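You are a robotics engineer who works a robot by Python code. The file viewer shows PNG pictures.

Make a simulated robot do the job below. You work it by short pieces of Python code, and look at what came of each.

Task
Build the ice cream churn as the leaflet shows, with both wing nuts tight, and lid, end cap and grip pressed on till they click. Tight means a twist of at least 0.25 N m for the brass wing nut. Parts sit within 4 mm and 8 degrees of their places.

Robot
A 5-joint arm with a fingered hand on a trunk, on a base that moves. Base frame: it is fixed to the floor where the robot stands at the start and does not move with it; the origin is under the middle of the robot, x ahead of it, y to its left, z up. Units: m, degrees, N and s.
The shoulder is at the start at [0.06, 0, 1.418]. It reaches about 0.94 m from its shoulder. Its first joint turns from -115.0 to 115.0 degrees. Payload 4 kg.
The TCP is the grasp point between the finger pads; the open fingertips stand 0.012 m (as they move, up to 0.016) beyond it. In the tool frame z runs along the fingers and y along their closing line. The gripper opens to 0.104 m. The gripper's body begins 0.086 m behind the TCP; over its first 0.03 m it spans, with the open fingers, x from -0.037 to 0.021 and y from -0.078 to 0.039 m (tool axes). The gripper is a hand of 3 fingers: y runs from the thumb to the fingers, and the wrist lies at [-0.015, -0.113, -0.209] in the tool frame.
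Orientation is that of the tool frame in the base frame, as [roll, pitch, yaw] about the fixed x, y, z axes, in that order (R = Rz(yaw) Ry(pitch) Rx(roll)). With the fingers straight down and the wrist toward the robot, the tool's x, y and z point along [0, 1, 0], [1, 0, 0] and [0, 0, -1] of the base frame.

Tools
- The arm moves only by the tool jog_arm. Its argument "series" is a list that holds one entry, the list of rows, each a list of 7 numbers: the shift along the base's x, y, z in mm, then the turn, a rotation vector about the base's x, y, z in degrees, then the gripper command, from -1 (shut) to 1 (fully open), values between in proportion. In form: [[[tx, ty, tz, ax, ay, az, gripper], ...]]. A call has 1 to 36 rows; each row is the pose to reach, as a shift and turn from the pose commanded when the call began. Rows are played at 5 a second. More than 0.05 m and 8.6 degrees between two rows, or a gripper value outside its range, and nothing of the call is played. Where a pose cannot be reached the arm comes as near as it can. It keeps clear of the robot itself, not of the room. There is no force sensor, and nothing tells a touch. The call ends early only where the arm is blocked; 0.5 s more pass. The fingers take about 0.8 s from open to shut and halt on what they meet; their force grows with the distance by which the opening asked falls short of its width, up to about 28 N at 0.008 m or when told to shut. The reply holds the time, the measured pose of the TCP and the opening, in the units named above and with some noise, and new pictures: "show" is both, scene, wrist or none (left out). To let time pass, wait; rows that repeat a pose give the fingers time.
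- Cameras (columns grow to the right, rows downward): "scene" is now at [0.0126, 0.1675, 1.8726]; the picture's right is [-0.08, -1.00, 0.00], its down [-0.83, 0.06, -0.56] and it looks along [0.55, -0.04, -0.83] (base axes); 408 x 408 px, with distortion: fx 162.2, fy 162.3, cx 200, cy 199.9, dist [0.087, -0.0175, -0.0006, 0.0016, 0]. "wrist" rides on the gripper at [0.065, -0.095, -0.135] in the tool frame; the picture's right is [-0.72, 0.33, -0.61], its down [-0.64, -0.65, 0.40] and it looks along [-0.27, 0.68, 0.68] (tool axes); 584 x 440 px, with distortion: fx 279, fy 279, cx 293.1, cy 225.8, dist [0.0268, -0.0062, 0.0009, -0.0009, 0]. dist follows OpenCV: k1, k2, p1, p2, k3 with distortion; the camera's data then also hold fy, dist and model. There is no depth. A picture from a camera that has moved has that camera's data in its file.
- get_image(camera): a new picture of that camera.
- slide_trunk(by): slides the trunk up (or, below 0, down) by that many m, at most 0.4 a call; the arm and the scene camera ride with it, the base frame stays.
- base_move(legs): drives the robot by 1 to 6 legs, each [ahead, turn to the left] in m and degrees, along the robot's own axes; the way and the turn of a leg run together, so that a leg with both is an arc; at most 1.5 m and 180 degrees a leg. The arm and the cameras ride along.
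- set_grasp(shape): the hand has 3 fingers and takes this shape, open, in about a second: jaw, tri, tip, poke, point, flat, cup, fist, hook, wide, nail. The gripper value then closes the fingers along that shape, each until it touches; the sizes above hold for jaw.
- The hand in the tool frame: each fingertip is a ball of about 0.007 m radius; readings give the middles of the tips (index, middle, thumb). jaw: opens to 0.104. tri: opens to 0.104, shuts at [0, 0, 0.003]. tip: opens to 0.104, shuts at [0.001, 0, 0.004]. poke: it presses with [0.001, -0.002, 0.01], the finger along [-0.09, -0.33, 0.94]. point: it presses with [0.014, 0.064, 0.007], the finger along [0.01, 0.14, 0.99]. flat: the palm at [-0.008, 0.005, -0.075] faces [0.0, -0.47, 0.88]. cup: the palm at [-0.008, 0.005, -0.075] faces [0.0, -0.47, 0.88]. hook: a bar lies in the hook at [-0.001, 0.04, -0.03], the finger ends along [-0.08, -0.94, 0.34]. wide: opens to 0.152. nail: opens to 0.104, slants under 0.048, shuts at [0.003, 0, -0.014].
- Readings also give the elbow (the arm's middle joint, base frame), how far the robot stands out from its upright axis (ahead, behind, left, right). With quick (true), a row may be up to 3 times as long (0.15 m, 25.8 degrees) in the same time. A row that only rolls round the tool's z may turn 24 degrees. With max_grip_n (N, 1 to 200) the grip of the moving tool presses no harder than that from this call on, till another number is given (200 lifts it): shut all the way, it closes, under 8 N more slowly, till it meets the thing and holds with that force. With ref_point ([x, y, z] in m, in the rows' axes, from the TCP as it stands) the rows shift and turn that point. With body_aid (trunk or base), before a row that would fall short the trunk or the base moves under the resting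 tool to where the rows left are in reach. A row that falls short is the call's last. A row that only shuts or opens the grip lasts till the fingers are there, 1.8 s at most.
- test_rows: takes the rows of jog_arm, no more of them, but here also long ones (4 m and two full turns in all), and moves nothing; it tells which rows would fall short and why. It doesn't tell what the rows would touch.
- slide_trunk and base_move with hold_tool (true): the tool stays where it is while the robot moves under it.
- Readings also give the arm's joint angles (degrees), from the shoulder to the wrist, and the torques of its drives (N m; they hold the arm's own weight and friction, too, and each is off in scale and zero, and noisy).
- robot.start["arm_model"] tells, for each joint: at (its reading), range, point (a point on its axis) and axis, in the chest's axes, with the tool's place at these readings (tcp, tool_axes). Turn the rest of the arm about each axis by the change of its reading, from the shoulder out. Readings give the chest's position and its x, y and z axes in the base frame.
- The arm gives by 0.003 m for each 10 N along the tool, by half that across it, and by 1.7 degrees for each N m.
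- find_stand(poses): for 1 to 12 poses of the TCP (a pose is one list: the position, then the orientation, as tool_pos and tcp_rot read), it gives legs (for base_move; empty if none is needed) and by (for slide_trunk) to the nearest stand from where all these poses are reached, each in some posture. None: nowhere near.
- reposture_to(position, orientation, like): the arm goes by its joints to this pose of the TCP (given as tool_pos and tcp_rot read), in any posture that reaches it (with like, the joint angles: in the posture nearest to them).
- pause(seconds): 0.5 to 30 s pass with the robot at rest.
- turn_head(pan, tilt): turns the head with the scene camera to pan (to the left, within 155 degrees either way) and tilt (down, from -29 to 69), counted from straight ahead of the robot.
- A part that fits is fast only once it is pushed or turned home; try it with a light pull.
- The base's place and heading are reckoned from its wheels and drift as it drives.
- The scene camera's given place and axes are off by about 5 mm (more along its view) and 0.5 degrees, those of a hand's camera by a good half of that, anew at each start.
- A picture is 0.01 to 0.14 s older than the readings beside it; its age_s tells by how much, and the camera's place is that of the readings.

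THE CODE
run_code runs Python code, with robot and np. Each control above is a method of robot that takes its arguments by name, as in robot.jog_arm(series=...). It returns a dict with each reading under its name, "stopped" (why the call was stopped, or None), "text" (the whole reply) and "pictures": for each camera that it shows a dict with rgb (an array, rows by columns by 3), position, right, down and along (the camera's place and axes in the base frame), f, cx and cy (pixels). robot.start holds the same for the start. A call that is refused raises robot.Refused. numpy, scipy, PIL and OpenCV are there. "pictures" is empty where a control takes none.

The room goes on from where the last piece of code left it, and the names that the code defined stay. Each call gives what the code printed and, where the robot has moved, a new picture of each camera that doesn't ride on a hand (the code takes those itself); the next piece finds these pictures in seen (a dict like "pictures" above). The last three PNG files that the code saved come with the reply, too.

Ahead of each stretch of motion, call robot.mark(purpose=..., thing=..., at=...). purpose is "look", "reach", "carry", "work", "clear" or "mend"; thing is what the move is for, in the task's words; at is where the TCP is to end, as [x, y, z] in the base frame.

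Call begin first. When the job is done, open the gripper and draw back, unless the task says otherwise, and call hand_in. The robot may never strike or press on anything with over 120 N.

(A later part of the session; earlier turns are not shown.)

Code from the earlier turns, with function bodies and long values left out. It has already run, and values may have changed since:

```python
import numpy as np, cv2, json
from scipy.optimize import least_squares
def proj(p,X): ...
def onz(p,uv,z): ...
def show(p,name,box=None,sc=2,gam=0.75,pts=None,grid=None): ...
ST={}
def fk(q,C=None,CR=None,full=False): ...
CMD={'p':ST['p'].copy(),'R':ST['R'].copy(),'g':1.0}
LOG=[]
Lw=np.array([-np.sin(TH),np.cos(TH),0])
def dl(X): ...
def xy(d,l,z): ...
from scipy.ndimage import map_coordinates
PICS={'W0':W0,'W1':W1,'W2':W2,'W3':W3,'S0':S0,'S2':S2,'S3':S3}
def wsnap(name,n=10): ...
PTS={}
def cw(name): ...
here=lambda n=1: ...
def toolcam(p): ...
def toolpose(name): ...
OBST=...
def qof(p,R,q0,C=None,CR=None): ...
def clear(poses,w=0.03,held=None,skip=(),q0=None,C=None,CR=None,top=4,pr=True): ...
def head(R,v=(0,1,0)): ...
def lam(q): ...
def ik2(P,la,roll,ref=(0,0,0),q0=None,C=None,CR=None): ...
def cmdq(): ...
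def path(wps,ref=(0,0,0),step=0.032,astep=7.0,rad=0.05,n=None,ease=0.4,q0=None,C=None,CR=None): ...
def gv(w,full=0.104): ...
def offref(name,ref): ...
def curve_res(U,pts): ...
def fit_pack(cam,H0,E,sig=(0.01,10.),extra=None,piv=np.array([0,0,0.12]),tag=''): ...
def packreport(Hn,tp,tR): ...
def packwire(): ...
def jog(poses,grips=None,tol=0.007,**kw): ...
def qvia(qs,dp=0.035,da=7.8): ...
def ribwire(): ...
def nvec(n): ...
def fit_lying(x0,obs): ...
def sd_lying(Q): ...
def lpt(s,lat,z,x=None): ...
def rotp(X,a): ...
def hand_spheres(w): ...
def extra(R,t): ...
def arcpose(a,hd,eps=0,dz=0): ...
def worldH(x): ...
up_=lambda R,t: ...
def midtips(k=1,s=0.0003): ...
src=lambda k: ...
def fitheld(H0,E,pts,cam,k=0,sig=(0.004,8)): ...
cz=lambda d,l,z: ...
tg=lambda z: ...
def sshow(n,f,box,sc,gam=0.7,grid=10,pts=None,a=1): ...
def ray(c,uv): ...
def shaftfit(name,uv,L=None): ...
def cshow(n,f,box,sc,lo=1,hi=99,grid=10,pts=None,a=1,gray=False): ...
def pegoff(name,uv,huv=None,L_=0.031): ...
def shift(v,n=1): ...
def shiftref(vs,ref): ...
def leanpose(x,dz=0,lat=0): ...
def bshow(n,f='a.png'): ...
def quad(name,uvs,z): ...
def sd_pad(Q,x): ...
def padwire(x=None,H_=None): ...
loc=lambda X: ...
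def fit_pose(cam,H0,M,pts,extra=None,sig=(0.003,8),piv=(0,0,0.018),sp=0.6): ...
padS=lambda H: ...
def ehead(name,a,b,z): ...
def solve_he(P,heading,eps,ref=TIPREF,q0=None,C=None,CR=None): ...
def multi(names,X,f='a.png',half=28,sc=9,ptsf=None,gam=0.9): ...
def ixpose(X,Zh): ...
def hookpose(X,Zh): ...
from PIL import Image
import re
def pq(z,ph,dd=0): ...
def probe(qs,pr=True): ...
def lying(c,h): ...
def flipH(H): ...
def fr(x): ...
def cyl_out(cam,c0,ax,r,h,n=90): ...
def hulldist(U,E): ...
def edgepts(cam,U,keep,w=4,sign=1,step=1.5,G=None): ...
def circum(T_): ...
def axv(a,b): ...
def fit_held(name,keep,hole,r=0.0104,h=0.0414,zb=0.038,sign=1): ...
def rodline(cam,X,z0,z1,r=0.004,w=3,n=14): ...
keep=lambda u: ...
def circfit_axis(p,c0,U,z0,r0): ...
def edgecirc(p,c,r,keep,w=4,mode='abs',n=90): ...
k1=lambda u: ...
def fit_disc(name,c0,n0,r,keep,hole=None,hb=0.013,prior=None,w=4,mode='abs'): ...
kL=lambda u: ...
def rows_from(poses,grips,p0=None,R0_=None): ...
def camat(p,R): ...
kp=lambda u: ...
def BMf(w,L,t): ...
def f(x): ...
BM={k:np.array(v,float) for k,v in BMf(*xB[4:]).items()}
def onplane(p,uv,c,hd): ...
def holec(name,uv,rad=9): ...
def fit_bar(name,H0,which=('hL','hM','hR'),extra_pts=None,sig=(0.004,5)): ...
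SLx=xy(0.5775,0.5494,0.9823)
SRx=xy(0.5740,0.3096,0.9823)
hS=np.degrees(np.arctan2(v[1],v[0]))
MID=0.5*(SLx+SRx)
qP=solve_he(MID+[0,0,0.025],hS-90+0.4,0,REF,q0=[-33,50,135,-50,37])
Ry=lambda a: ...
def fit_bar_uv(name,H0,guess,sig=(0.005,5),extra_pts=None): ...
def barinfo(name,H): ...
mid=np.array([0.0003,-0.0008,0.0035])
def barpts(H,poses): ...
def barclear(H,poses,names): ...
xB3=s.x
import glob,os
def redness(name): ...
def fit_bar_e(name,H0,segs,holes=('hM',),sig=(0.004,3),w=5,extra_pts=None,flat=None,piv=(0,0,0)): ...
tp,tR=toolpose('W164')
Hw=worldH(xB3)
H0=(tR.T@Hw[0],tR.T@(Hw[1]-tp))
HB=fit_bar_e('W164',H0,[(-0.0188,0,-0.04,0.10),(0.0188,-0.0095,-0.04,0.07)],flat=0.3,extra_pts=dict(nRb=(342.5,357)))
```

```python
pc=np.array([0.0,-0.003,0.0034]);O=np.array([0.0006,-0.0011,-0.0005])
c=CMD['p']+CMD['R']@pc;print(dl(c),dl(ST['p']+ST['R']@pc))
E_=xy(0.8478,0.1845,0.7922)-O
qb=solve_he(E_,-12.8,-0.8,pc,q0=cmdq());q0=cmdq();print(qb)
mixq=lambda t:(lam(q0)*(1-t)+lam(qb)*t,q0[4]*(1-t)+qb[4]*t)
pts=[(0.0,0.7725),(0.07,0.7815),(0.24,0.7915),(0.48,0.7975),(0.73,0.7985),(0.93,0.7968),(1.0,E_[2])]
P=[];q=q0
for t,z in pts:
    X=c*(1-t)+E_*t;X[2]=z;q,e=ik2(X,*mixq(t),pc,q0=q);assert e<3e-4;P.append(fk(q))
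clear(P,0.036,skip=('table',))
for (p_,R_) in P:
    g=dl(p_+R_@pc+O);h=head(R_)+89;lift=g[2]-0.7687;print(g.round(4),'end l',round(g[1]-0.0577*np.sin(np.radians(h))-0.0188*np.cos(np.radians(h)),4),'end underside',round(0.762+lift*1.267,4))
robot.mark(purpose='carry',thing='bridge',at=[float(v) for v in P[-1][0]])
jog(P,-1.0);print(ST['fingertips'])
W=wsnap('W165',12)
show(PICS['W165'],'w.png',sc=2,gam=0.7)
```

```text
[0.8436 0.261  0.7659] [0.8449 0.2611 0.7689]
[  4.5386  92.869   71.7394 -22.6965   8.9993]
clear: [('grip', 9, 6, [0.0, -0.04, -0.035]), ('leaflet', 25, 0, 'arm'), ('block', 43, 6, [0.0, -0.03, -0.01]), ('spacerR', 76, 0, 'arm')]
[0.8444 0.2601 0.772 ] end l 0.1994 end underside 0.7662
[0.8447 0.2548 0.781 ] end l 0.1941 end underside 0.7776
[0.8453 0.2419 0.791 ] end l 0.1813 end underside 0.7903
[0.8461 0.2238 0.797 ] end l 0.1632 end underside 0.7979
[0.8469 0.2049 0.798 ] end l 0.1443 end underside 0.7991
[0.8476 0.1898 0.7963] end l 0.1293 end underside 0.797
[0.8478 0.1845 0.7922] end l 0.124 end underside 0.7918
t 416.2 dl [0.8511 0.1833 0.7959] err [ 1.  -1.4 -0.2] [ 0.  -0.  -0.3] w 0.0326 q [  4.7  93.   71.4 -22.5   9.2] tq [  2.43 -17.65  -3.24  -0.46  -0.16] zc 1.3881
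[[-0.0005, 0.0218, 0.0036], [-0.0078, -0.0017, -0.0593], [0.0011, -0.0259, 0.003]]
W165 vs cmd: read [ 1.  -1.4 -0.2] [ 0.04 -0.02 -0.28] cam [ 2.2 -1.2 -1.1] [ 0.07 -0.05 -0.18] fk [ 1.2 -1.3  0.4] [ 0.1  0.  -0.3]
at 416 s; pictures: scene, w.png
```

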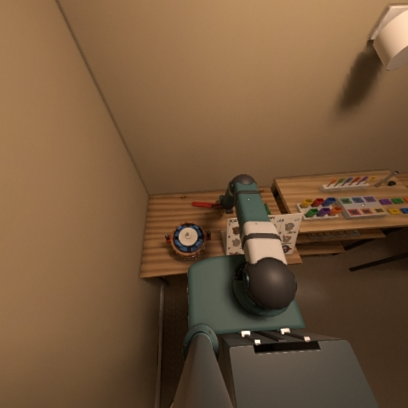

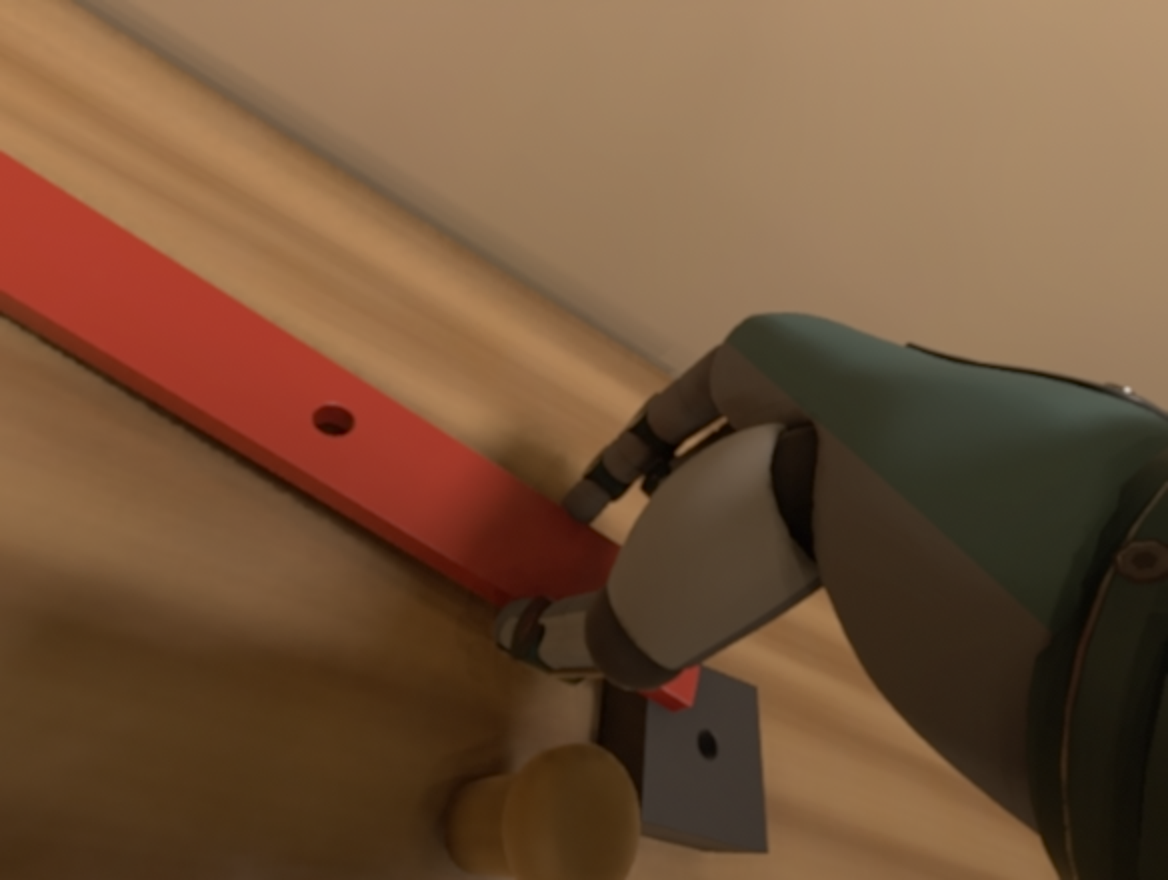

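```python
cshow('W165','a.png',(285,315,395,435),9,lo=0.5,hi=99.5,grid=5)
H0=(HB[0]@Ry(-2.5),HB[1]+HB[0][:,2]*0.0035)
HB=fit_bar_e('W165',H0,[(-0.0188,0,-0.04,0.10)],extra_pts=dict(nRb=(338,355.3),nR=(346,351.5)),sig=(0.003,2));barinfo('W165',HB)
show(PICS['W165'],'w.png',sc=2,gam=0.7,pts=np.vstack([fit_bar_e.U,proj(toolcam(PICS['W165']),np.array(list(BM.values())+[[x,0.0188,z] for x in(-0.04,0,0.04) for z in(0,-0.0095)])@HB[0].T+HB[1])]))
p=cw('W165');print([dl(onz(p,u,0.789)).round(4) for u in((323.5,355),(320.5,416),(383,425),(378,344),(353.7,372))])
tp,tR=toolpose('W165');print('roll',np.degrees(np.arcsin((tR@HB[0])[2,1])),'tilt',np.degrees(np.arcsin((tR@HB[0])[2,0])));print({k:dl(tR@(HB[0]@v+HB[1])+tp).round(4).tolist() for k,v in BM.items()})
```

```text
fit [1.  0.1 1. ] [ 1.2  0.1 -0.3] sd [0.2 0.9 1.2] [1.  0.9 0.5] rms 0.5
fit [1.  0.1 1. ] [ 1.2  0.2 -0.3] sd [0.2 0.8 1.2] [1.  0.9 0.5] rms 0.5
edge res 0.28 14
tips in bar frame [[-80.2, -24.0, -2.1], [-79.1, 23.7, -2.7]] phi_rel 12.0 yaw 0.43
[[0.8966, 0.3782, 0.7722], [0.8687, 0.2622, 0.7854], [0.8409, 0.1462, 0.7985]] heading 76.5
[array([0.8165, 0.1428, 0.789 ]), array([0.7853, 0.1426, 0.789 ]), array([0.7885, 0.0943, 0.789 ]), array([0.8364, 0.0939, 0.789 ]), array([0.8126, 0.1179, 0.789 ])]
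roll 0.9689544847080234 tilt -6.30028102669286
{'hL': [0.8966, 0.3782, 0.7722], 'hM': [0.8687, 0.2622, 0.7854], 'hR': [0.8409, 0.1462, 0.7985], 'fL': [0.9187, 0.3899, 0.7701], 'nL': [0.8822, 0.3987, 0.7707], 'nLb': [0.8818, 0.3978, 0.7612], 'fR': [0.8553, 0.1256, 0.8001], 'nR': [0.8188, 0.1345, 0.8007], 'nRb': [0.8184, 0.1335, 0.7912]}
at 416 s; pictures: a.png, w.png
```

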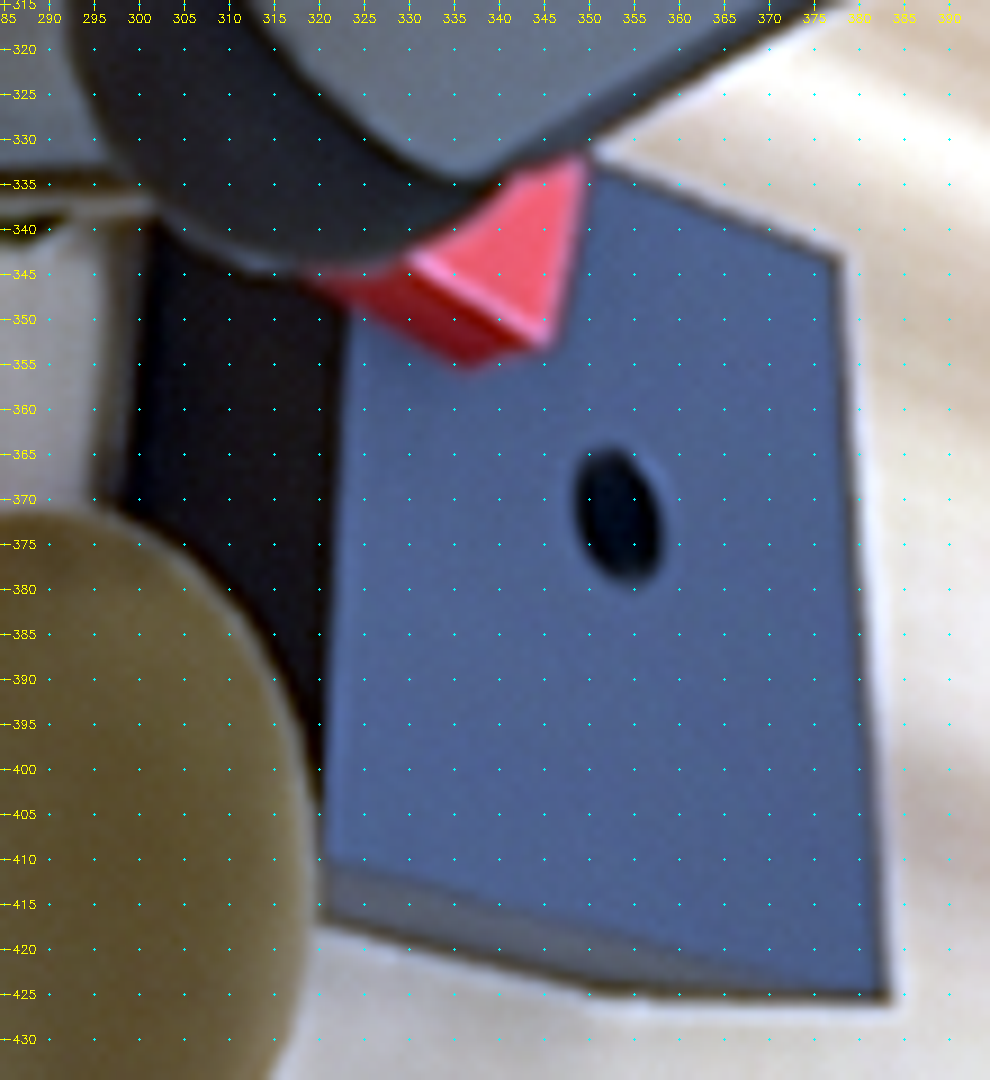

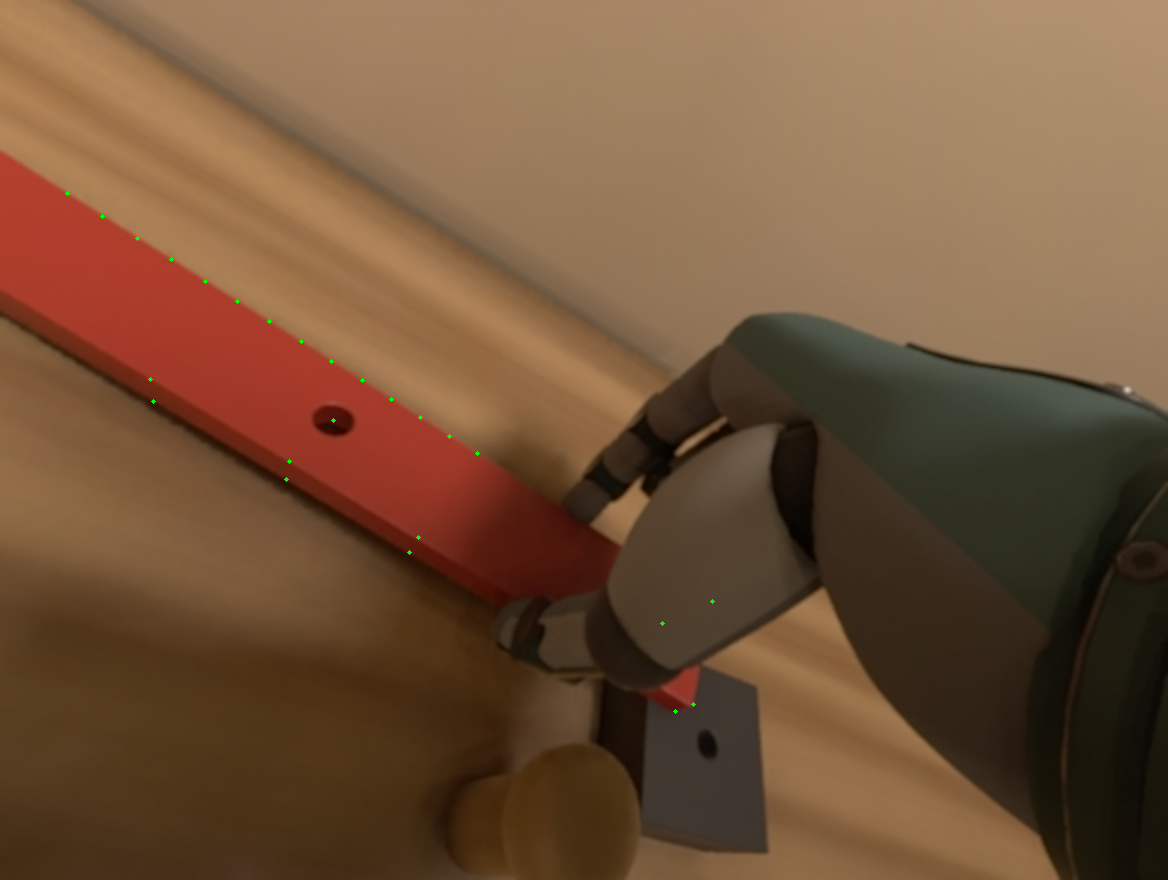

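```python
tp,tR=toolpose('W165');Bw=(tR@HB[0],tp+tR@HB[1]);Bw[1][2]=0.7850
O=np.array([0.0004,-0.0011,-0.0005])
bp=lambda x,z:Bw[0]@[x,0,z]+Bw[1]
g=bp(-0.0005,-0.0085)
qg=solve_he(g-O,76.5-90+0.5,-0.6,mid,q0=cmdq());print(qg,lam(qg),np.degrees(np.arcsin(fk(qg)[1][2,0])))
O1=offref('W165',mid);print(O1,dl(CMD['p']+CMD['R']@mid),dl(bp(-0.0795,-0.0024)-O1))
P=here(1)+path([bp(-0.0795,-0.0024)-O1*[1,1,0.4]],ref=mid,n=1)
q1=qof(*P[-1],ST['q'])
P+=path([(g-O,lam(qg),qg[4])],ref=mid,n=6,ease=0.8,q0=q1)
clear(P,0.046,skip=('table',))
robot.mark(purpose='reach',thing='bridge',at=[float(v) for v in P[-1][0]])
jog(P,[gv(0.045)]*3+[gv(0.048)]*5,max_grip_n=200);print(ST['fingertips'])
W=wsnap('W166',12);tp,tR=toolpose('W166');H0=(tR.T@Bw[0],tR.T@(Bw[1]-tp))
show(PICS['W166'],'w.png',sc=2,gam=0.7,pts=proj(toolcam(PICS['W166']),np.array(list(BM.values()))@H0[0].T+H0[1]))
```

```text
[ -2.3288  97.6374  63.9135 -20.5411  17.9672] 38.99018931932895 11.178748993655244
[ 0.0022 -0.0012 -0.0011] [0.8492 0.1852 0.7927] [0.8478 0.1857 0.7924]
clear: [('grip', 6, 1, [0.0, -0.043, -0.035]), ('leaflet', 37, 1, 'arm'), ('block', 44, 0, [0.0, -0.034, -0.01]), ('spacerR', 90, 7, 'arm')]
t 418.8 dl [0.8692 0.259  0.7796] err [ 0.7 -1.9 -0.9] [-0.   0.1 -0.1] w 0.0454 q [ -2.2  97.7  63.6 -20.3  17.9] tq [  0.25 -18.27  -4.04  -0.66  -0.03] zc 1.388
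[[-0.0007, 0.0297, 0.0044], [-0.0091, -0.004, -0.0485], [0.0005, -0.0324, 0.0032]]
W166 vs cmd: read [ 0.7 -1.9 -0.9] [-0.02  0.13 -0.1 ] cam [ 3.1 -0.4 -1.5] [-0.05 -0.06  0.04] fk [ 1.2 -1.9  0.1] [-0.03  0.01 -0.08]
at 419 s; pictures: scene, w.png
```

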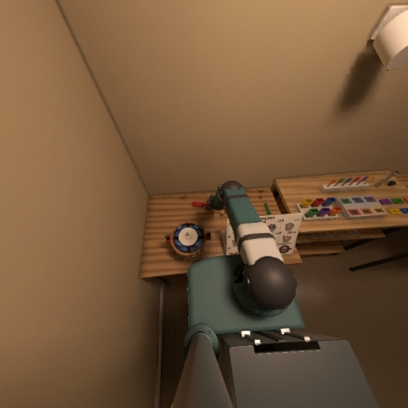

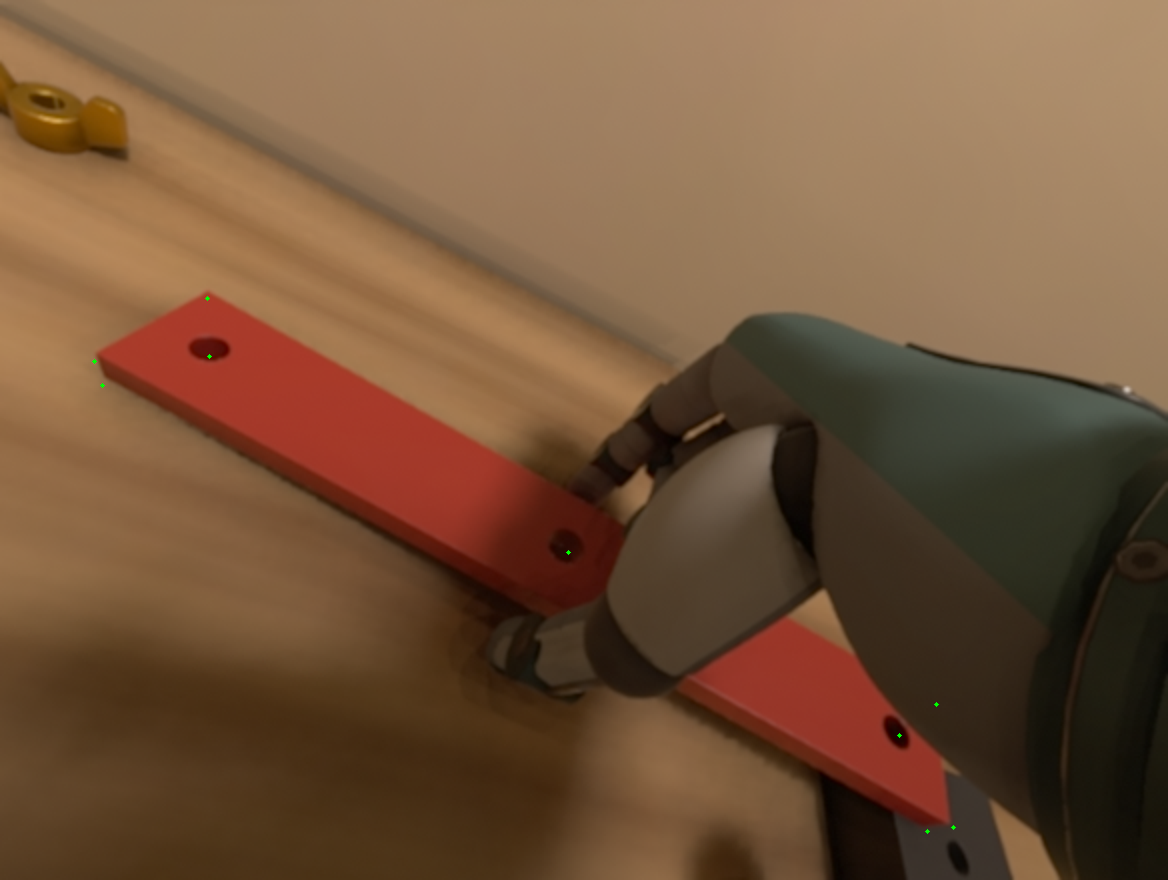

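```python
HB=fit_bar_uv('W166',H0,dict(hL=(104.5,174.5),hM=(283,273),hR=(448,366)),sig=(0.004,1),extra_pts=dict(fL=(104.3,145.3),nL=(48,177),nR=(474,410.5)));barinfo('W166',HB)
print('tilt,roll',np.degrees(np.arcsin((tR@HB[0])[2,:2])))
H2=fit_bar_e('W166',HB,[(-0.0188,0,0.01,0.125),(0.0188,-0.0095,0.02,0.125),(0.0188,-0.0095,-0.11,-0.06),(-0.0188,0,-0.095,-0.075)],holes=('hL','hM','hR'),sig=(0.004,2));barinfo('W166',H2);print('tilt,roll',np.degrees(np.arcsin((tR@H2[0])[2,:2])))
cshow('W166','a.png',(35,135,135,205),10,lo=0.5,hi=99.5,grid=5,pts=proj(toolcam(PICS['W166']),np.array(list(BM.values()))@HB[0].T+HB[1]))
cshow('W166','b.png',(400,340,500,440),9,lo=0.5,hi=99.5,grid=5,pts=proj(toolcam(PICS['W166']),np.array(list(BM.values()))@HB[0].T+HB[1]))
```

```text
hL [104.2 174. ] (12.0, 20.7)
hM [282.6 272.4] (15.6, 17.5)
hR [447.6 365.8] (9.3, 18.9)
fit [1.5 1.4 0.1] [-1.3 -0.1 -0. ] sd [0.2 0.1 0.1] [0.4 0.1 0.1] rms 0.79
tips in bar frame [[-0.3, -31.1, -10.6], [-0.4, 31.1, -9.5]] phi_rel 17.5 yaw 0.81
[[0.899, 0.3792, 0.7719], [0.8704, 0.2634, 0.7852], [0.8418, 0.1476, 0.7985]] heading 76.15
tilt,roll [-6.3611 -0.3332]
fit [ 0.2 -0.7 -0. ] [-0.7  0.1 -0. ] sd [0.2 0.1 0.2] [0.7 0.1 0.2] rms 1.02
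fit [ 0.2 -0.7 -0. ] [-0.7  0.1 -0.1] sd [0.2 0.1 0.2] [0.7 0.1 0.2] rms 1.02
edge res 0.73 56
tips in bar frame [[-0.3, -31.7, -11.0], [-0.6, 30.4, -9.2]] phi_rel 17.5 yaw 0.97
[[0.8986, 0.3794, 0.7721], [0.8697, 0.2637, 0.7852], [0.8408, 0.148, 0.7983]] heading 75.99
tilt,roll [-6.2798 -1.0299]
at 419 s; pictures: a.png, b.png
```

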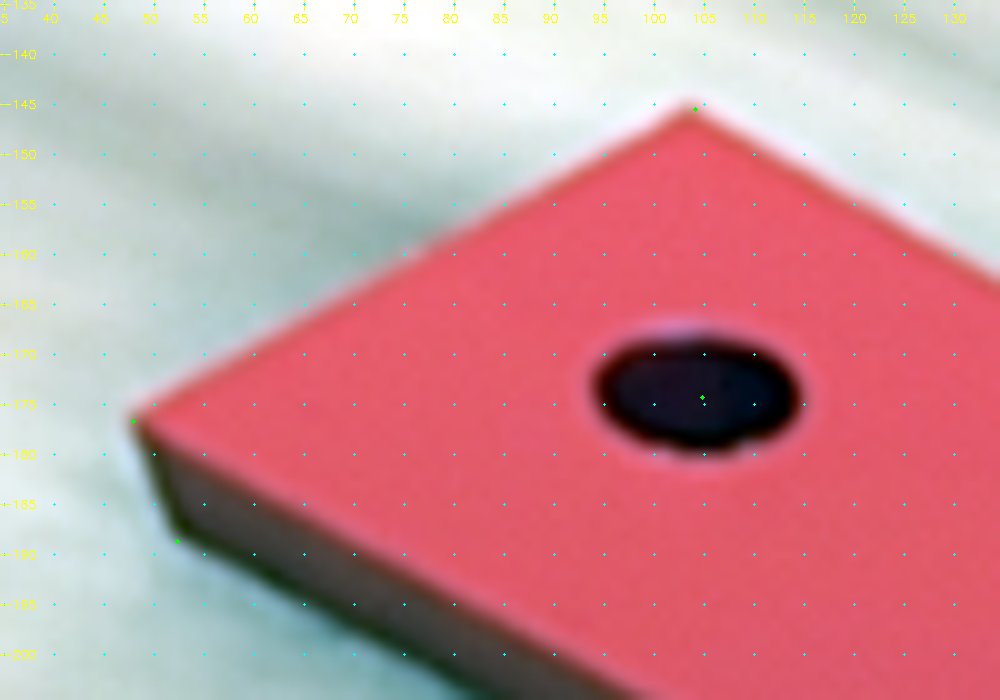

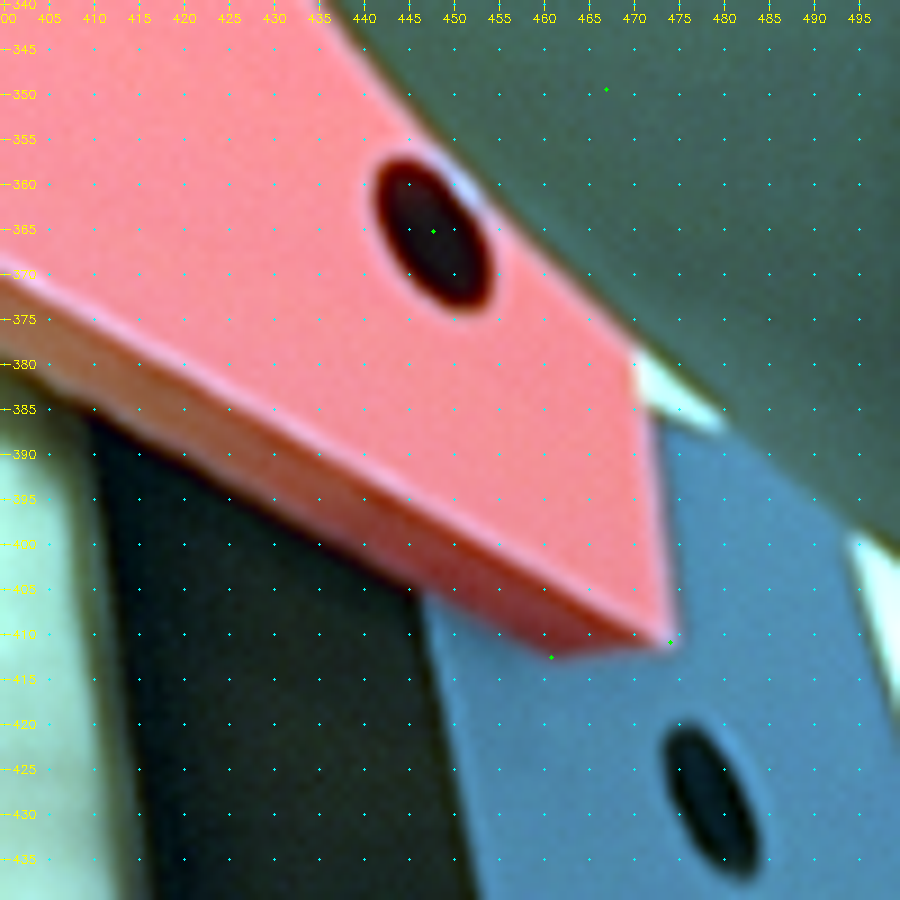

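```python
robot.mark(purpose='reach',thing='bridge',at=[float(v) for v in CMD['p']+[0,0,0.001]])
P=shiftref([[0,0,0.0011]],mid);P=P+P
jog(P,[gv(0.044),-1.0],max_grip_n=9);print(ST['fingertips'])
W=wsnap('W167',12)
HB=fit_bar('W167',HB,sig=(0.004,2));barinfo('W167',HB);tp,tR=toolpose('W167');print('tilt,roll',np.degrees(np.arcsin((tR@HB[0])[2,:2])))
show(PICS['W167'],'w.png',sc=2,gam=0.7,pts=proj(toolcam(PICS['W167']),np.array(list(BM.values()))@HB[0].T+HB[1]))
```

```text
t 420.3 dl [0.8694 0.259  0.7794] err [ 0.9 -1.9 -2.2] [-0.   0.1 -0.1] w 0.0316 q [ -2.2  97.6  63.8 -20.3  17.9] tq [  0.36 -19.22  -4.89  -0.67  -0.05] zc 1.388
[[-0.0004, 0.0224, 0.0044], [-0.0094, -0.0029, -0.0529], [0.0, -0.0244, 0.0032]]
W167 vs cmd: read [ 0.9 -1.9 -2.2] [-0.03  0.14 -0.11] cam [ 0.1 -2.4 -0.8] [-0.06  0.09 -0.04] fk [ 0.5 -1.7 -1. ] [-0.01  0.11 -0.09]
hL [104.7 174.3] [103.8 174.7] (12.1, 20.6)
hM [282.6 272.5] [282.1 272.7] (15.5, 17.3)
hR [447.6 365.2] [446.8 365.5] (9.4, 18.7)
fit [ 0.1 -0.3  0.3] [ 0.   0.1 -0.1] sd [0.2 0.2 0.2] [1.9 0.2 0.6] rms 0.2
tips in bar frame [[-0.3, -24.0, -10.3], [-0.9, 22.8, -9.3]] phi_rel 17.5 yaw 0.74
[[0.8962, 0.3767, 0.7734], [0.8677, 0.2609, 0.7867], [0.8392, 0.1451, 0.8]] heading 76.16
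tilt,roll [-6.3549 -0.1981]
at 420 s; pictures: scene, w.png
```

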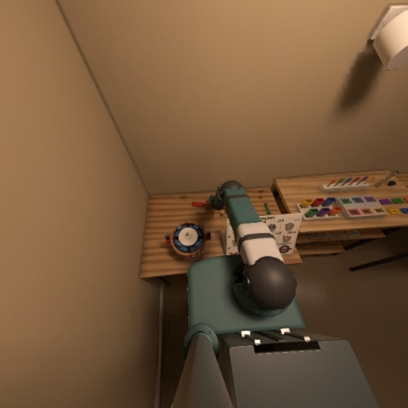

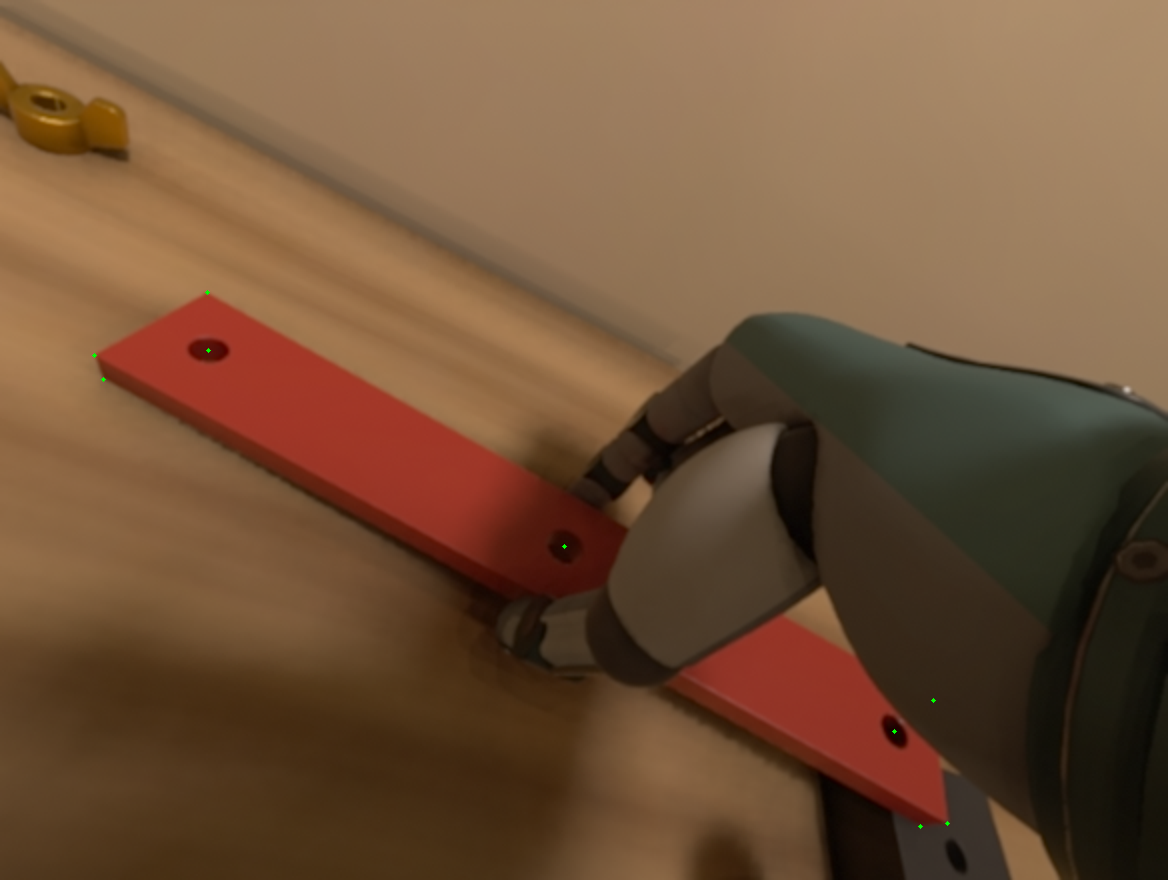

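```python
cB=HB[0]@[0,0,-0.0095]+HB[1]   # underside centre
def bar_q(H,X,heading,roll=0.0,q0=None,C=None):
    "joints that put the bar's underside centre at X, with this heading and no roll about its length"
    ref=H[0]@[0,0,-0.0095]+H[1]
    def f(q):
        p,R=fk(q,C);Ro=R@H[0];return np.r_[(p+R@ref-X)*1e3,head(Ro,(1,0,0))-heading,np.degrees(Ro[2,1])-roll]
    s=least_squares(f,cmdq() if q0 is None else q0,x_scale=50);bar_q.tilt=np.degrees(np.arcsin((fk(s.x,C)[1]@H[0])[2,0]));return s.x
for X in [(0.5755,0.429,0.953),(0.5755,0.429,0.975),(0.5755,0.429,1.003),(0.5755,0.429,1.02),(0.61,0.429,1.02),(0.62,0.429,1.03)]:
    for dz in(0,0.05):
        q=bar_q(HB,xy(*X),hS,q0=qP,C=ST['C']+[0,0,dz]);print(X,dz,q.round(1),'lam',round(lam(q),1),'tilt',bar_q.tilt.round(1),probe([[-20,70,100,-30,30],q]) if dz==0 else '')
print(PTS.get('shtop3'),dl(SLx),dl(SRx),hS,dl(MID) if len(MID)==3 else MID)
```

```text
(0.5755, 0.429, 0.953) 0 [-29.2  68.  135.1 -66.8  36.4] lam 43.7 tilt 6.8 OK
(0.5755, 0.429, 0.953) 0.05 [-29.2  77.1 127.8 -68.6  36.4] lam 43.7 tilt 6.8 
(0.5755, 0.429, 0.975) 0 [-29.2  63.7 138.1 -65.5  36.4] lam 43.7 tilt 6.8 OK
(0.5755, 0.429, 0.975) 0.05 [-29.2  73.2 131.1 -68.   36.4] lam 43.7 tilt 6.8 
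(0.5755, 0.429, 1.003) 0 [-29.2  58.  141.6 -63.3  36.4] lam 43.7 tilt 6.8 OK
(0.5755, 0.429, 1.003) 0.05 [-29.2  68.  135.1 -66.8  36.4] lam 43.7 tilt 6.8 
(0.5755, 0.429, 1.02) 0 [-29.2  54.3 143.6 -61.7  36.4] lam 43.7 tilt 6.8 OK
(0.5755, 0.429, 1.02) 0.05 [-29.2  64.7 137.4 -65.9  36.4] lam 43.7 tilt 6.8 
(0.61, 0.429, 1.02) 0 [-27.1  52.4 139.1 -54.1  33.5] lam 42.7 tilt 4.5 OK
(0.61, 0.429, 1.02) 0.05 [-27.1  62.4 133.3 -58.4  33.5] lam 42.7 tilt 4.5 
(0.62, 0.429, 1.03) 0 [-26.5  49.9 138.6 -51.   32.7] lam 42.4 tilt 3.9 OK
(0.62, 0.429, 1.03) 0.05 [-26.5  60.  133.2 -55.6  32.7] lam 42.4 tilt 3.9 
[0.6636 0.2706 0.9937] [0.5775 0.5494 0.9823] [0.574  0.3096 0.9823] 89.16379903999744 [0.5757 0.4295 0.9823]
at 420 s; pictures: scene
```

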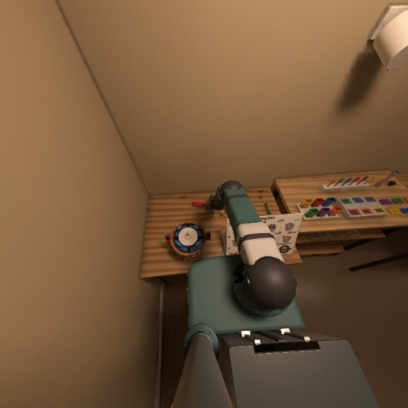

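```python
c=CMD['p']+CMD['R']@cB;q0=cmdq()
robot.mark(purpose='carry',thing='bridge',at=[float(v) for v in xy(0.5755,0.429,0.956)])
P=path([c+[0,0,0.012],(c+[0,0,0.032]+0.010*Lw,lam(q0)+0.3,q0[4]+2)],ref=cB,n=4,rad=0.01,ease=0.6)
jog(P,-1.0,max_grip_n=12);print(ST['fingertips'])
W=wsnap('W168',12)
HB=fit_bar('W168',HB,sig=(0.004,4));barinfo('W168',HB);tp,tR=toolpose('W168');print('tilt,roll',np.degrees(np.arcsin((tR@HB[0])[2,:2])))
show(PICS['W168'],'w.png',sc=2,gam=0.7,pts=proj(toolcam(PICS['W168']),np.array(list(BM.values()))@HB[0].T+HB[1]))
```

```text
t 421.5 dl [0.869  0.2682 0.8108] err [ 0.3 -2.5 -2.8] [-0.1  0.2 -0.1] w 0.0318 q [ -3.   91.8  71.  -21.9  19.8] tq [  0.11 -20.12  -5.13  -0.78  -0.02] zc 1.388
[[0.0008, 0.0227, 0.0037], [-0.0089, -0.0025, -0.0596], [0.0, -0.0244, 0.0032]]
W168 vs cmd: read [ 0.3 -2.5 -2.8] [-0.08  0.24 -0.08] cam [ 0.8 -1.8 -2.8] [-0.15  0.07  0.02] fk [-0.1 -2.1 -1.7] [-0.06  0.23 -0.06]
hL [103.8 174.6] [101.7 175.6] (12.3, 21.0)
hM [282.  272.9] [282.4 271. ] (12.0, 18.5)
hR [446.8 365.4] [445.7 363.4] (9.1, 18.4)
fit [0.3 0.3 0.1] [ 0.2  0.  -0.6] sd [0.2 0.2 0.2] [3.8 0.2 1.2] rms 1.47
tips in bar frame [[-0.0, -24.0, -9.2], [-1.0, 23.1, -9.3]] phi_rel 17.4 yaw 0.16
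[[0.8974, 0.3877, 0.806], [0.8687, 0.2717, 0.8167], [0.84, 0.1557, 0.8273]] heading 76.1
tilt,roll [-5.0915 -0.1533]
at 422 s; pictures: scene, w.png
```

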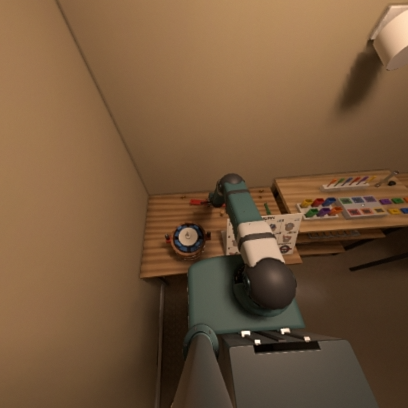

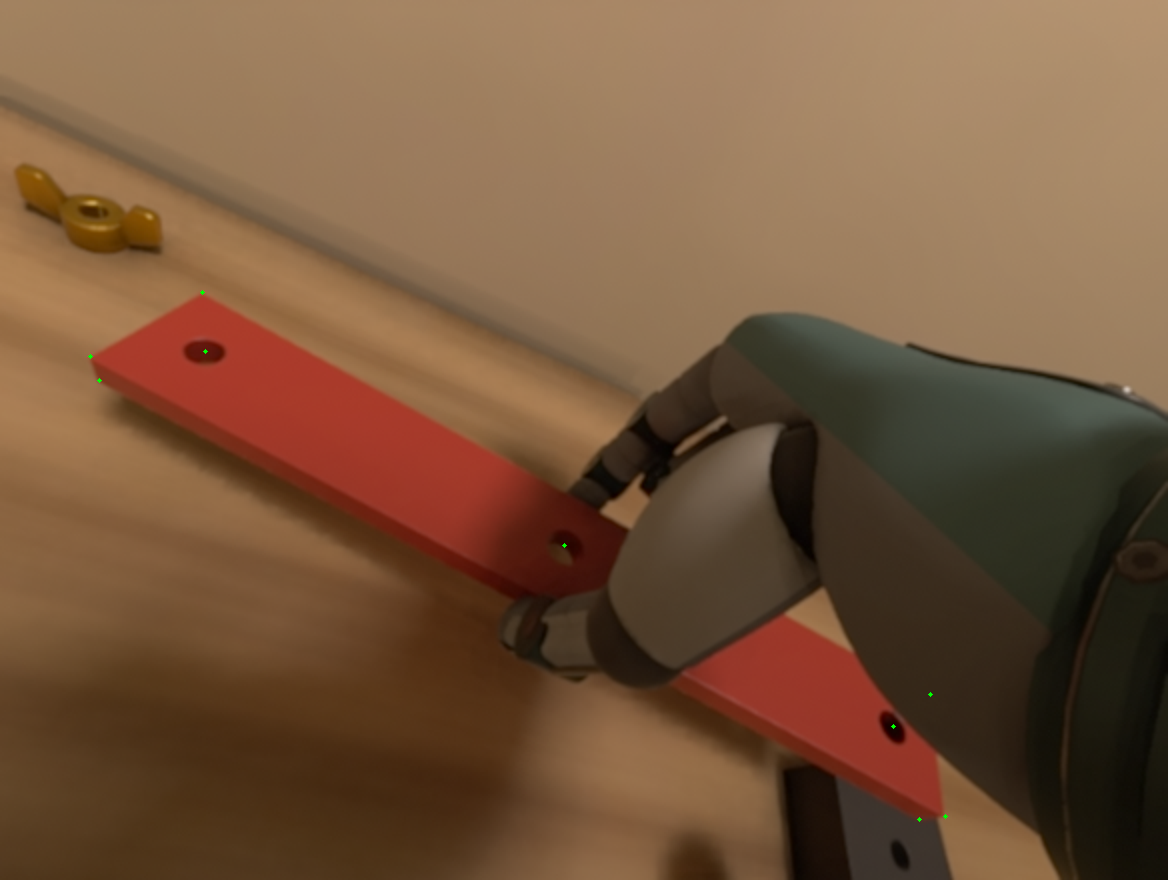

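```python
def holec2(name,uv,rad=11):
    "hole rim by the drop in brightness-or-redness, robust to a view through the hole"
    im=PICS[name]['rgb'].astype(float);G=im[...,0]-im[...,1];c=np.array(uv,float)
    for it in range(2):
        E=[]
        for a in np.linspace(0,2*np.pi,48,endpoint=False):
            n=np.array([np.cos(a),np.sin(a)]);s=np.arange(2.5,rad+3,0.1);pr=map_coordinates(G,(c[::-1,None]+n[::-1,None]*s),order=3,mode='nearest',prefilter=False);g=np.gradient(pr);i=np.argmax(g);E.append(c+n*s[i])
        E=np.array(E,np.float32);(cx,cy),(a,b_),an=cv2.fitEllipse(E);c=np.array([cx,cy])
    return c,(round(a,1),round(b_,1))
print([holec2('W168',u) for u in((101.7,175.6),(282.4,273),(445.7,363.4))],[holec2('W167',u) for u in((103.7,174.6),(282.4,273),(446.7,365.4))])
SEG=[(-0.0188,0,0.01,0.125),(-0.0188,0,-0.095,-0.075),(0.0188,-0.0095,0.03,0.125),(0.0188,-0.0095,-0.11,-0.06)]
HB=fit_bar_e('W168',HB,SEG,holes=('hL','hR'),sig=(0.004,3));barinfo('W168',HB);print('tilt,roll',np.degrees(np.arcsin((tR@HB[0])[2,:2])))
cB=HB[0]@[0,0,-0.0095]+HB[1];tc=toolcam(PICS['W168']);tiles=[]
TG=[np.r_[X[:2],z] for X,zt in((SLx,0.9823),(PTS['shtop3'],0.9937),(SRx,0.9823)) for z in np.linspace(zt,zt-0.03,4)]
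for X in [(0.5755,0.429,1.035),(0.595,0.429,1.025),(0.61,0.42,1.02),(0.60,0.405,1.02)]:
    q=bar_q(HB,xy(*X),hS,q0=qP);p_,R_=fk(q);show(PICS['W168'],'t1.png',sc=1.2,gam=0.7,pts=proj(tc,(np.array(TG)-p_)@R_));tiles.append(np.array(Image.open('t1.png')));print(q.round(1),bar_q.tilt)
os.remove('t1.png');Image.fromarray(np.vstack([np.hstack(tiles[:2]),np.hstack(tiles[2:])])).save('a.png')
```

```text
[(array([101.7242, 175.587 ]), (12.8, 20.9)), (array([281.6672, 273.0085]), (15.9, 17.4)), (array([445.6891, 363.4643]), (8.5, 18.2))] [(array([103.7153, 174.6707]), (12.5, 20.3)), (array([282.0057, 272.8229]), (15.3, 18.0)), (array([446.782 , 365.5442]), (9.0, 18.5))]
fit [-0.8 -0.5 -0. ] [ 0.6  0.5 -0.1] sd [0.7 0.2 0.4] [0.7 0.4 0.3] rms 0.76
fit [-1.  -0.6 -0.1] [ 0.6  0.6 -0.2] sd [0.7 0.2 0.4] [0.7 0.4 0.3] rms 0.74
edge res 0.55 56
tips in bar frame [[0.7, -24.6, -8.8], [-0.1, 22.5, -9.3]] phi_rel 16.8 yaw -0.18
[[0.896, 0.3872, 0.8071], [0.868, 0.2709, 0.8166], [0.8399, 0.1546, 0.826]] heading 76.45
tilt,roll [-4.5176  0.4012]
[-29.2  51.8 145.5 -62.   37.8] 8.690331609150462
[-28.   52.7 141.9 -58.6  36. ] 7.2953227495368465
[-26.   52.6 139.8 -55.6  33.3] 5.193042994712341
[-24.7  52.6 142.  -57.1  31.5] 3.8664234899175742
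at 422 s; pictures: a.png
```

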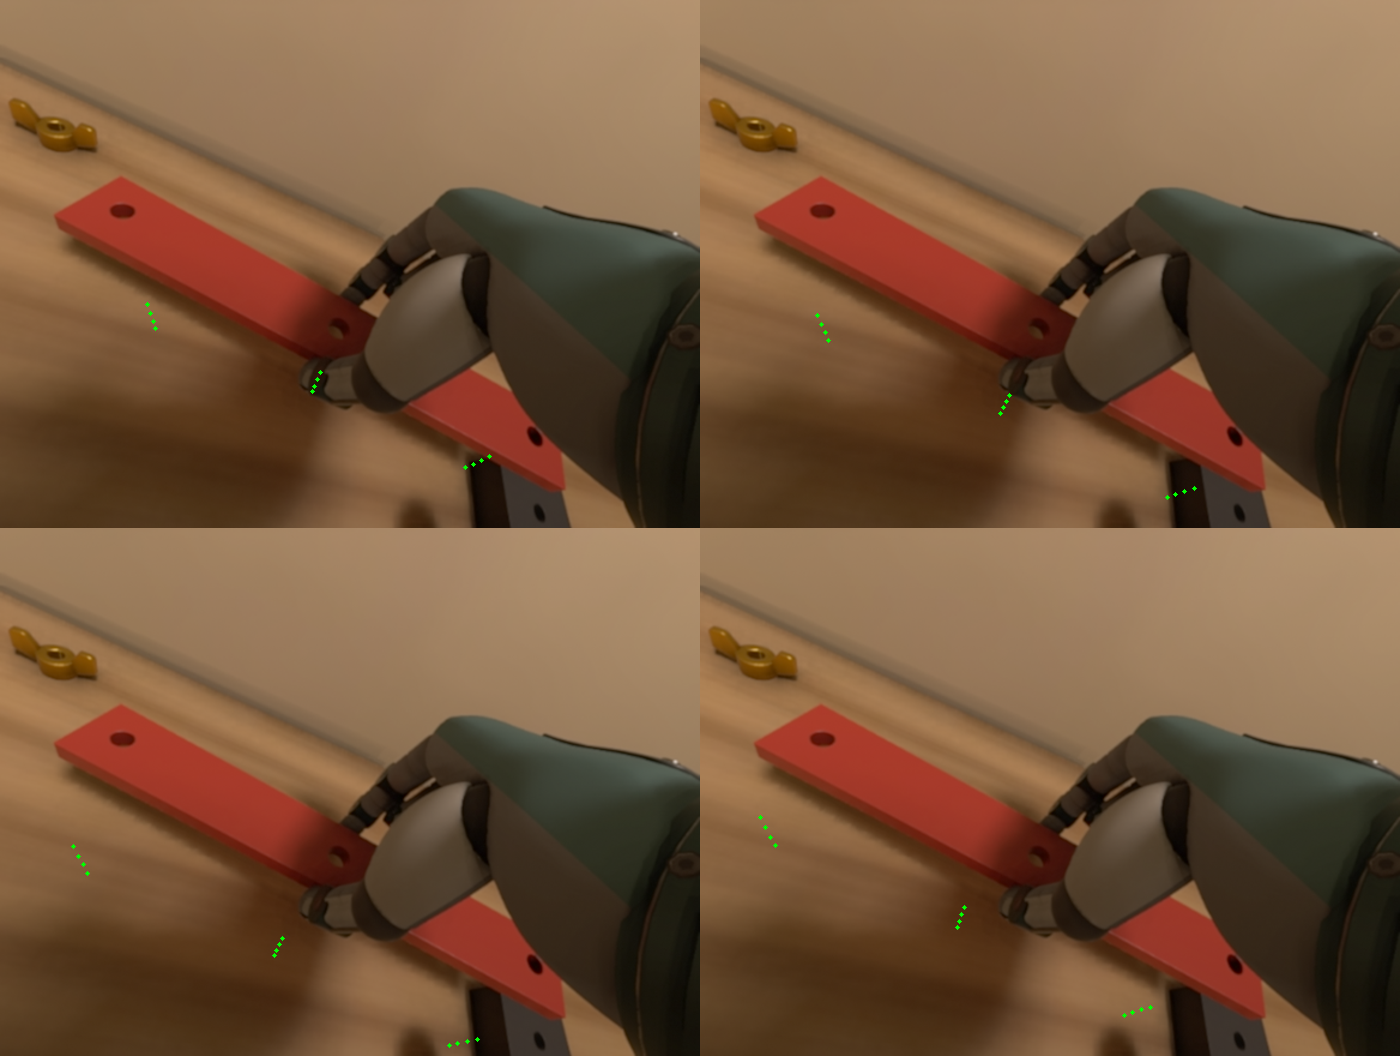

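```python
O=np.array([0.0004,-0.002,-0.0022])
qv=bar_q(HB,xy(0.60,0.41,1.025)-O,hS,q0=qP);q0=cmdq()
P=path([(xy(0.835,0.33,0.93),lam(q0)+1,q0[4]+3),(xy(0.72,0.395,1.025),lam(qv)-1,qv[4]-3),(xy(0.60,0.41,1.025)-O,lam(qv),qv[4])],ref=cB,rad=0.07,step=0.028,ease=0.7)
print(len(P));clear(P,0.035);barclear(HB,P,list(OBST))
jog(P,-1.0);print(ST['fingertips'])
W=wsnap('W169',12)
HB=fit_bar_e('W169',HB,SEG,holes=('hL','hR'),sig=(0.004,3));barinfo('W169',HB);tp,tR=toolpose('W169');print('tilt,roll',np.degrees(np.arcsin((tR@HB[0])[2,:2])))
show(PICS['W169'],'w.png',sc=2,gam=0.7,pts=np.vstack([proj(toolcam(PICS['W169']),np.array(list(BM.values()))@HB[0].T+HB[1]),proj(cw('W169'),np.array(TG)[::4])]))
```

```text
15
clear: [('shaft', 42, 14, [0.0, -0.03, -0.01]), ('table', 60, 0, [0.0, -0.03, -0.01]), ('leaflet', 62, 0, 'arm'), ('spacerR', 78, 13, [0.0, -0.03, -0.01])]
{'table': (45, 0), 'wall': (106, 0), 'leaflet': (63, 11), 'leafribs': (157, 2), 'bucket': (107, 8), 'can': (100, 14), 'studL': (57, 14), 'studR': (37, 14), 'lugs': (108, 14), 'block': (41, 0), 'grip': (25, 0), 'cabinet': (420, 0), 'pack3': (90, 11), 'pack1': (102, 14), 'pack2': (83, 14), 'pack4': (93, 14), 'shaft': (36, 14), 'spacerL': (78, 13), 'lid': (79, 14), 'spacerR': (62, 14)}
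t 425.0 dl [0.6017 0.4098 1.0299] err [ 0.5 -0.8 -0.8] [-0.1  0.1 -0.2] w 0.0321 q [-25.4  51.2 142.5 -56.6  32.7] tq [  0.1  -13.26  -0.61  -0.86   0.  ] zc 1.388
[[0.0002, 0.0224, 0.0039], [-0.0089, -0.0025, -0.0596], [0.0, -0.0244, 0.0032]]
W169 vs cmd: read [ 0.5 -0.8 -0.8] [-0.1   0.14 -0.23] cam [ 2.3 -0.2 -0.7] [-0.09  0.   -0.19] fk [ 0.7 -1.2  0.3] [-0.06  0.01 -0.14]
fit [ 0.3  0.6 -0. ] [ 3.  -0.4  0.8] sd [0.7 0.2 0.4] [0.6 0.4 0.3] rms 0.49
fit [ 0.1  0.6 -0.1] [ 3.4 -0.3  0.8] sd [0.7 0.2 0.4] [0.6 0.4 0.3] rms 0.7
edge res 0.38 56
tips in bar frame [[0.0, -24.2, -7.9], [-0.0, 22.5, -10.9]] phi_rel 17.1 yaw -0.37
[[0.6037, 0.5311, 1.0454], [0.602, 0.4115, 1.0361], [0.6002, 0.2919, 1.0268]] heading 89.16
tilt,roll [4.4378 3.4096]
at 425 s; pictures: scene, w.png
```

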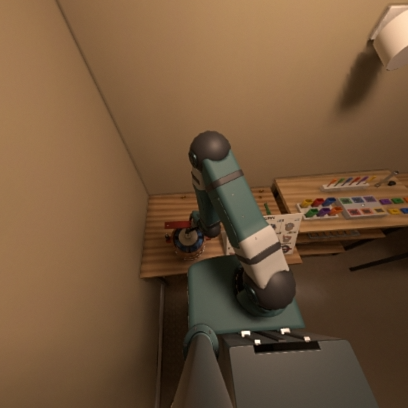

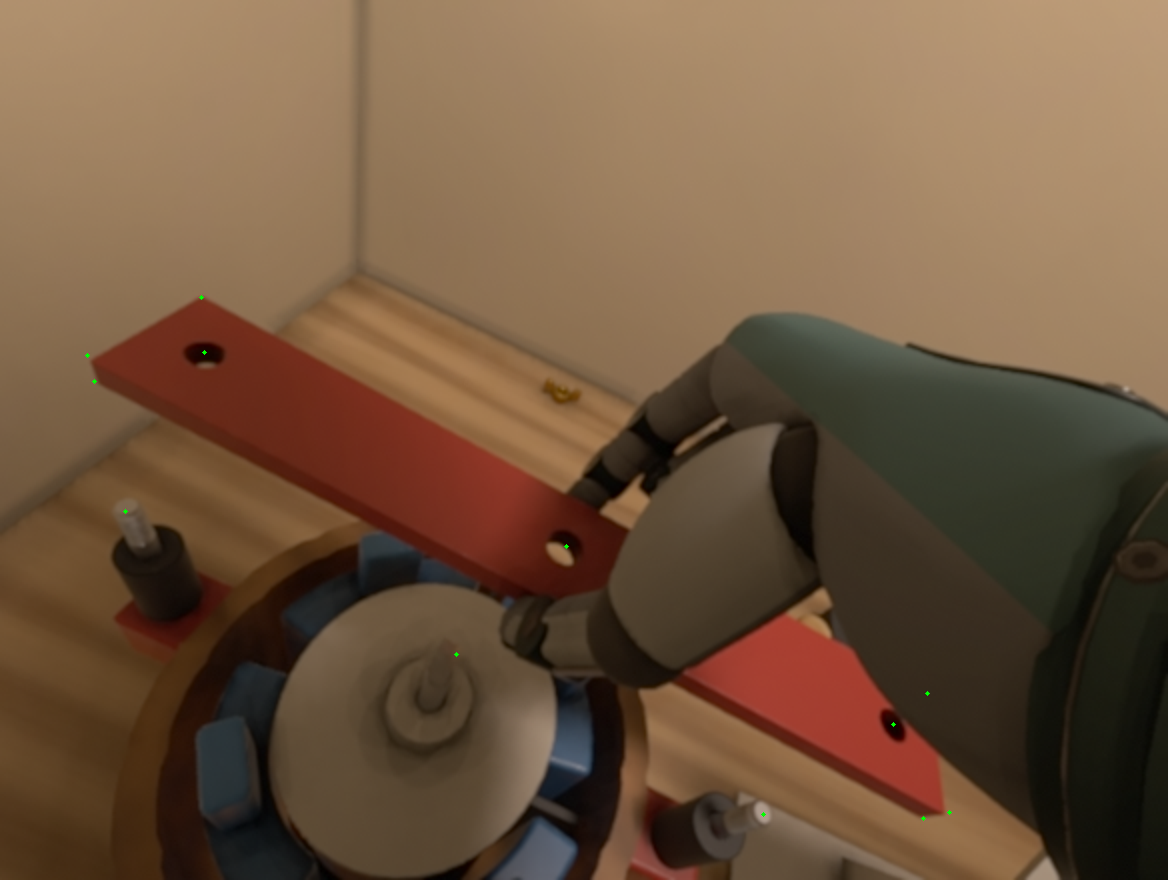

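```python
def tiles(name,boxes,f,sc=9,grid=5,pts=None,lo=0.5,hi=99.5,ncol=3):
    T=[]
    for b in boxes:
        cshow(name,'t1.png',b,sc,lo=lo,hi=hi,grid=grid,pts=pts);T.append(np.array(Image.open('t1.png')))
    os.remove('t1.png');h=max(t.shape[0] for t in T);w=max(t.shape[1] for t in T);T=[np.pad(t,((0,h-t.shape[0]),(0,w-t.shape[1]),(0,0))) for t in T]
    while len(T)%ncol: T.append(T[0]*0)
    Image.fromarray(np.vstack([np.hstack(T[i:i+ncol]) for i in range(0,len(T),ncol)])).save(f)
tiles('W169',[(45,242,95,292),(195,312,245,362),(345,385,395,435),(78,143,128,193),(257,250,307,300),(430,345,480,395),(38,160,88,210),(435,375,485,425)],'a.png',sc=10)
```

```text
at 425 s; pictures: a.png
```

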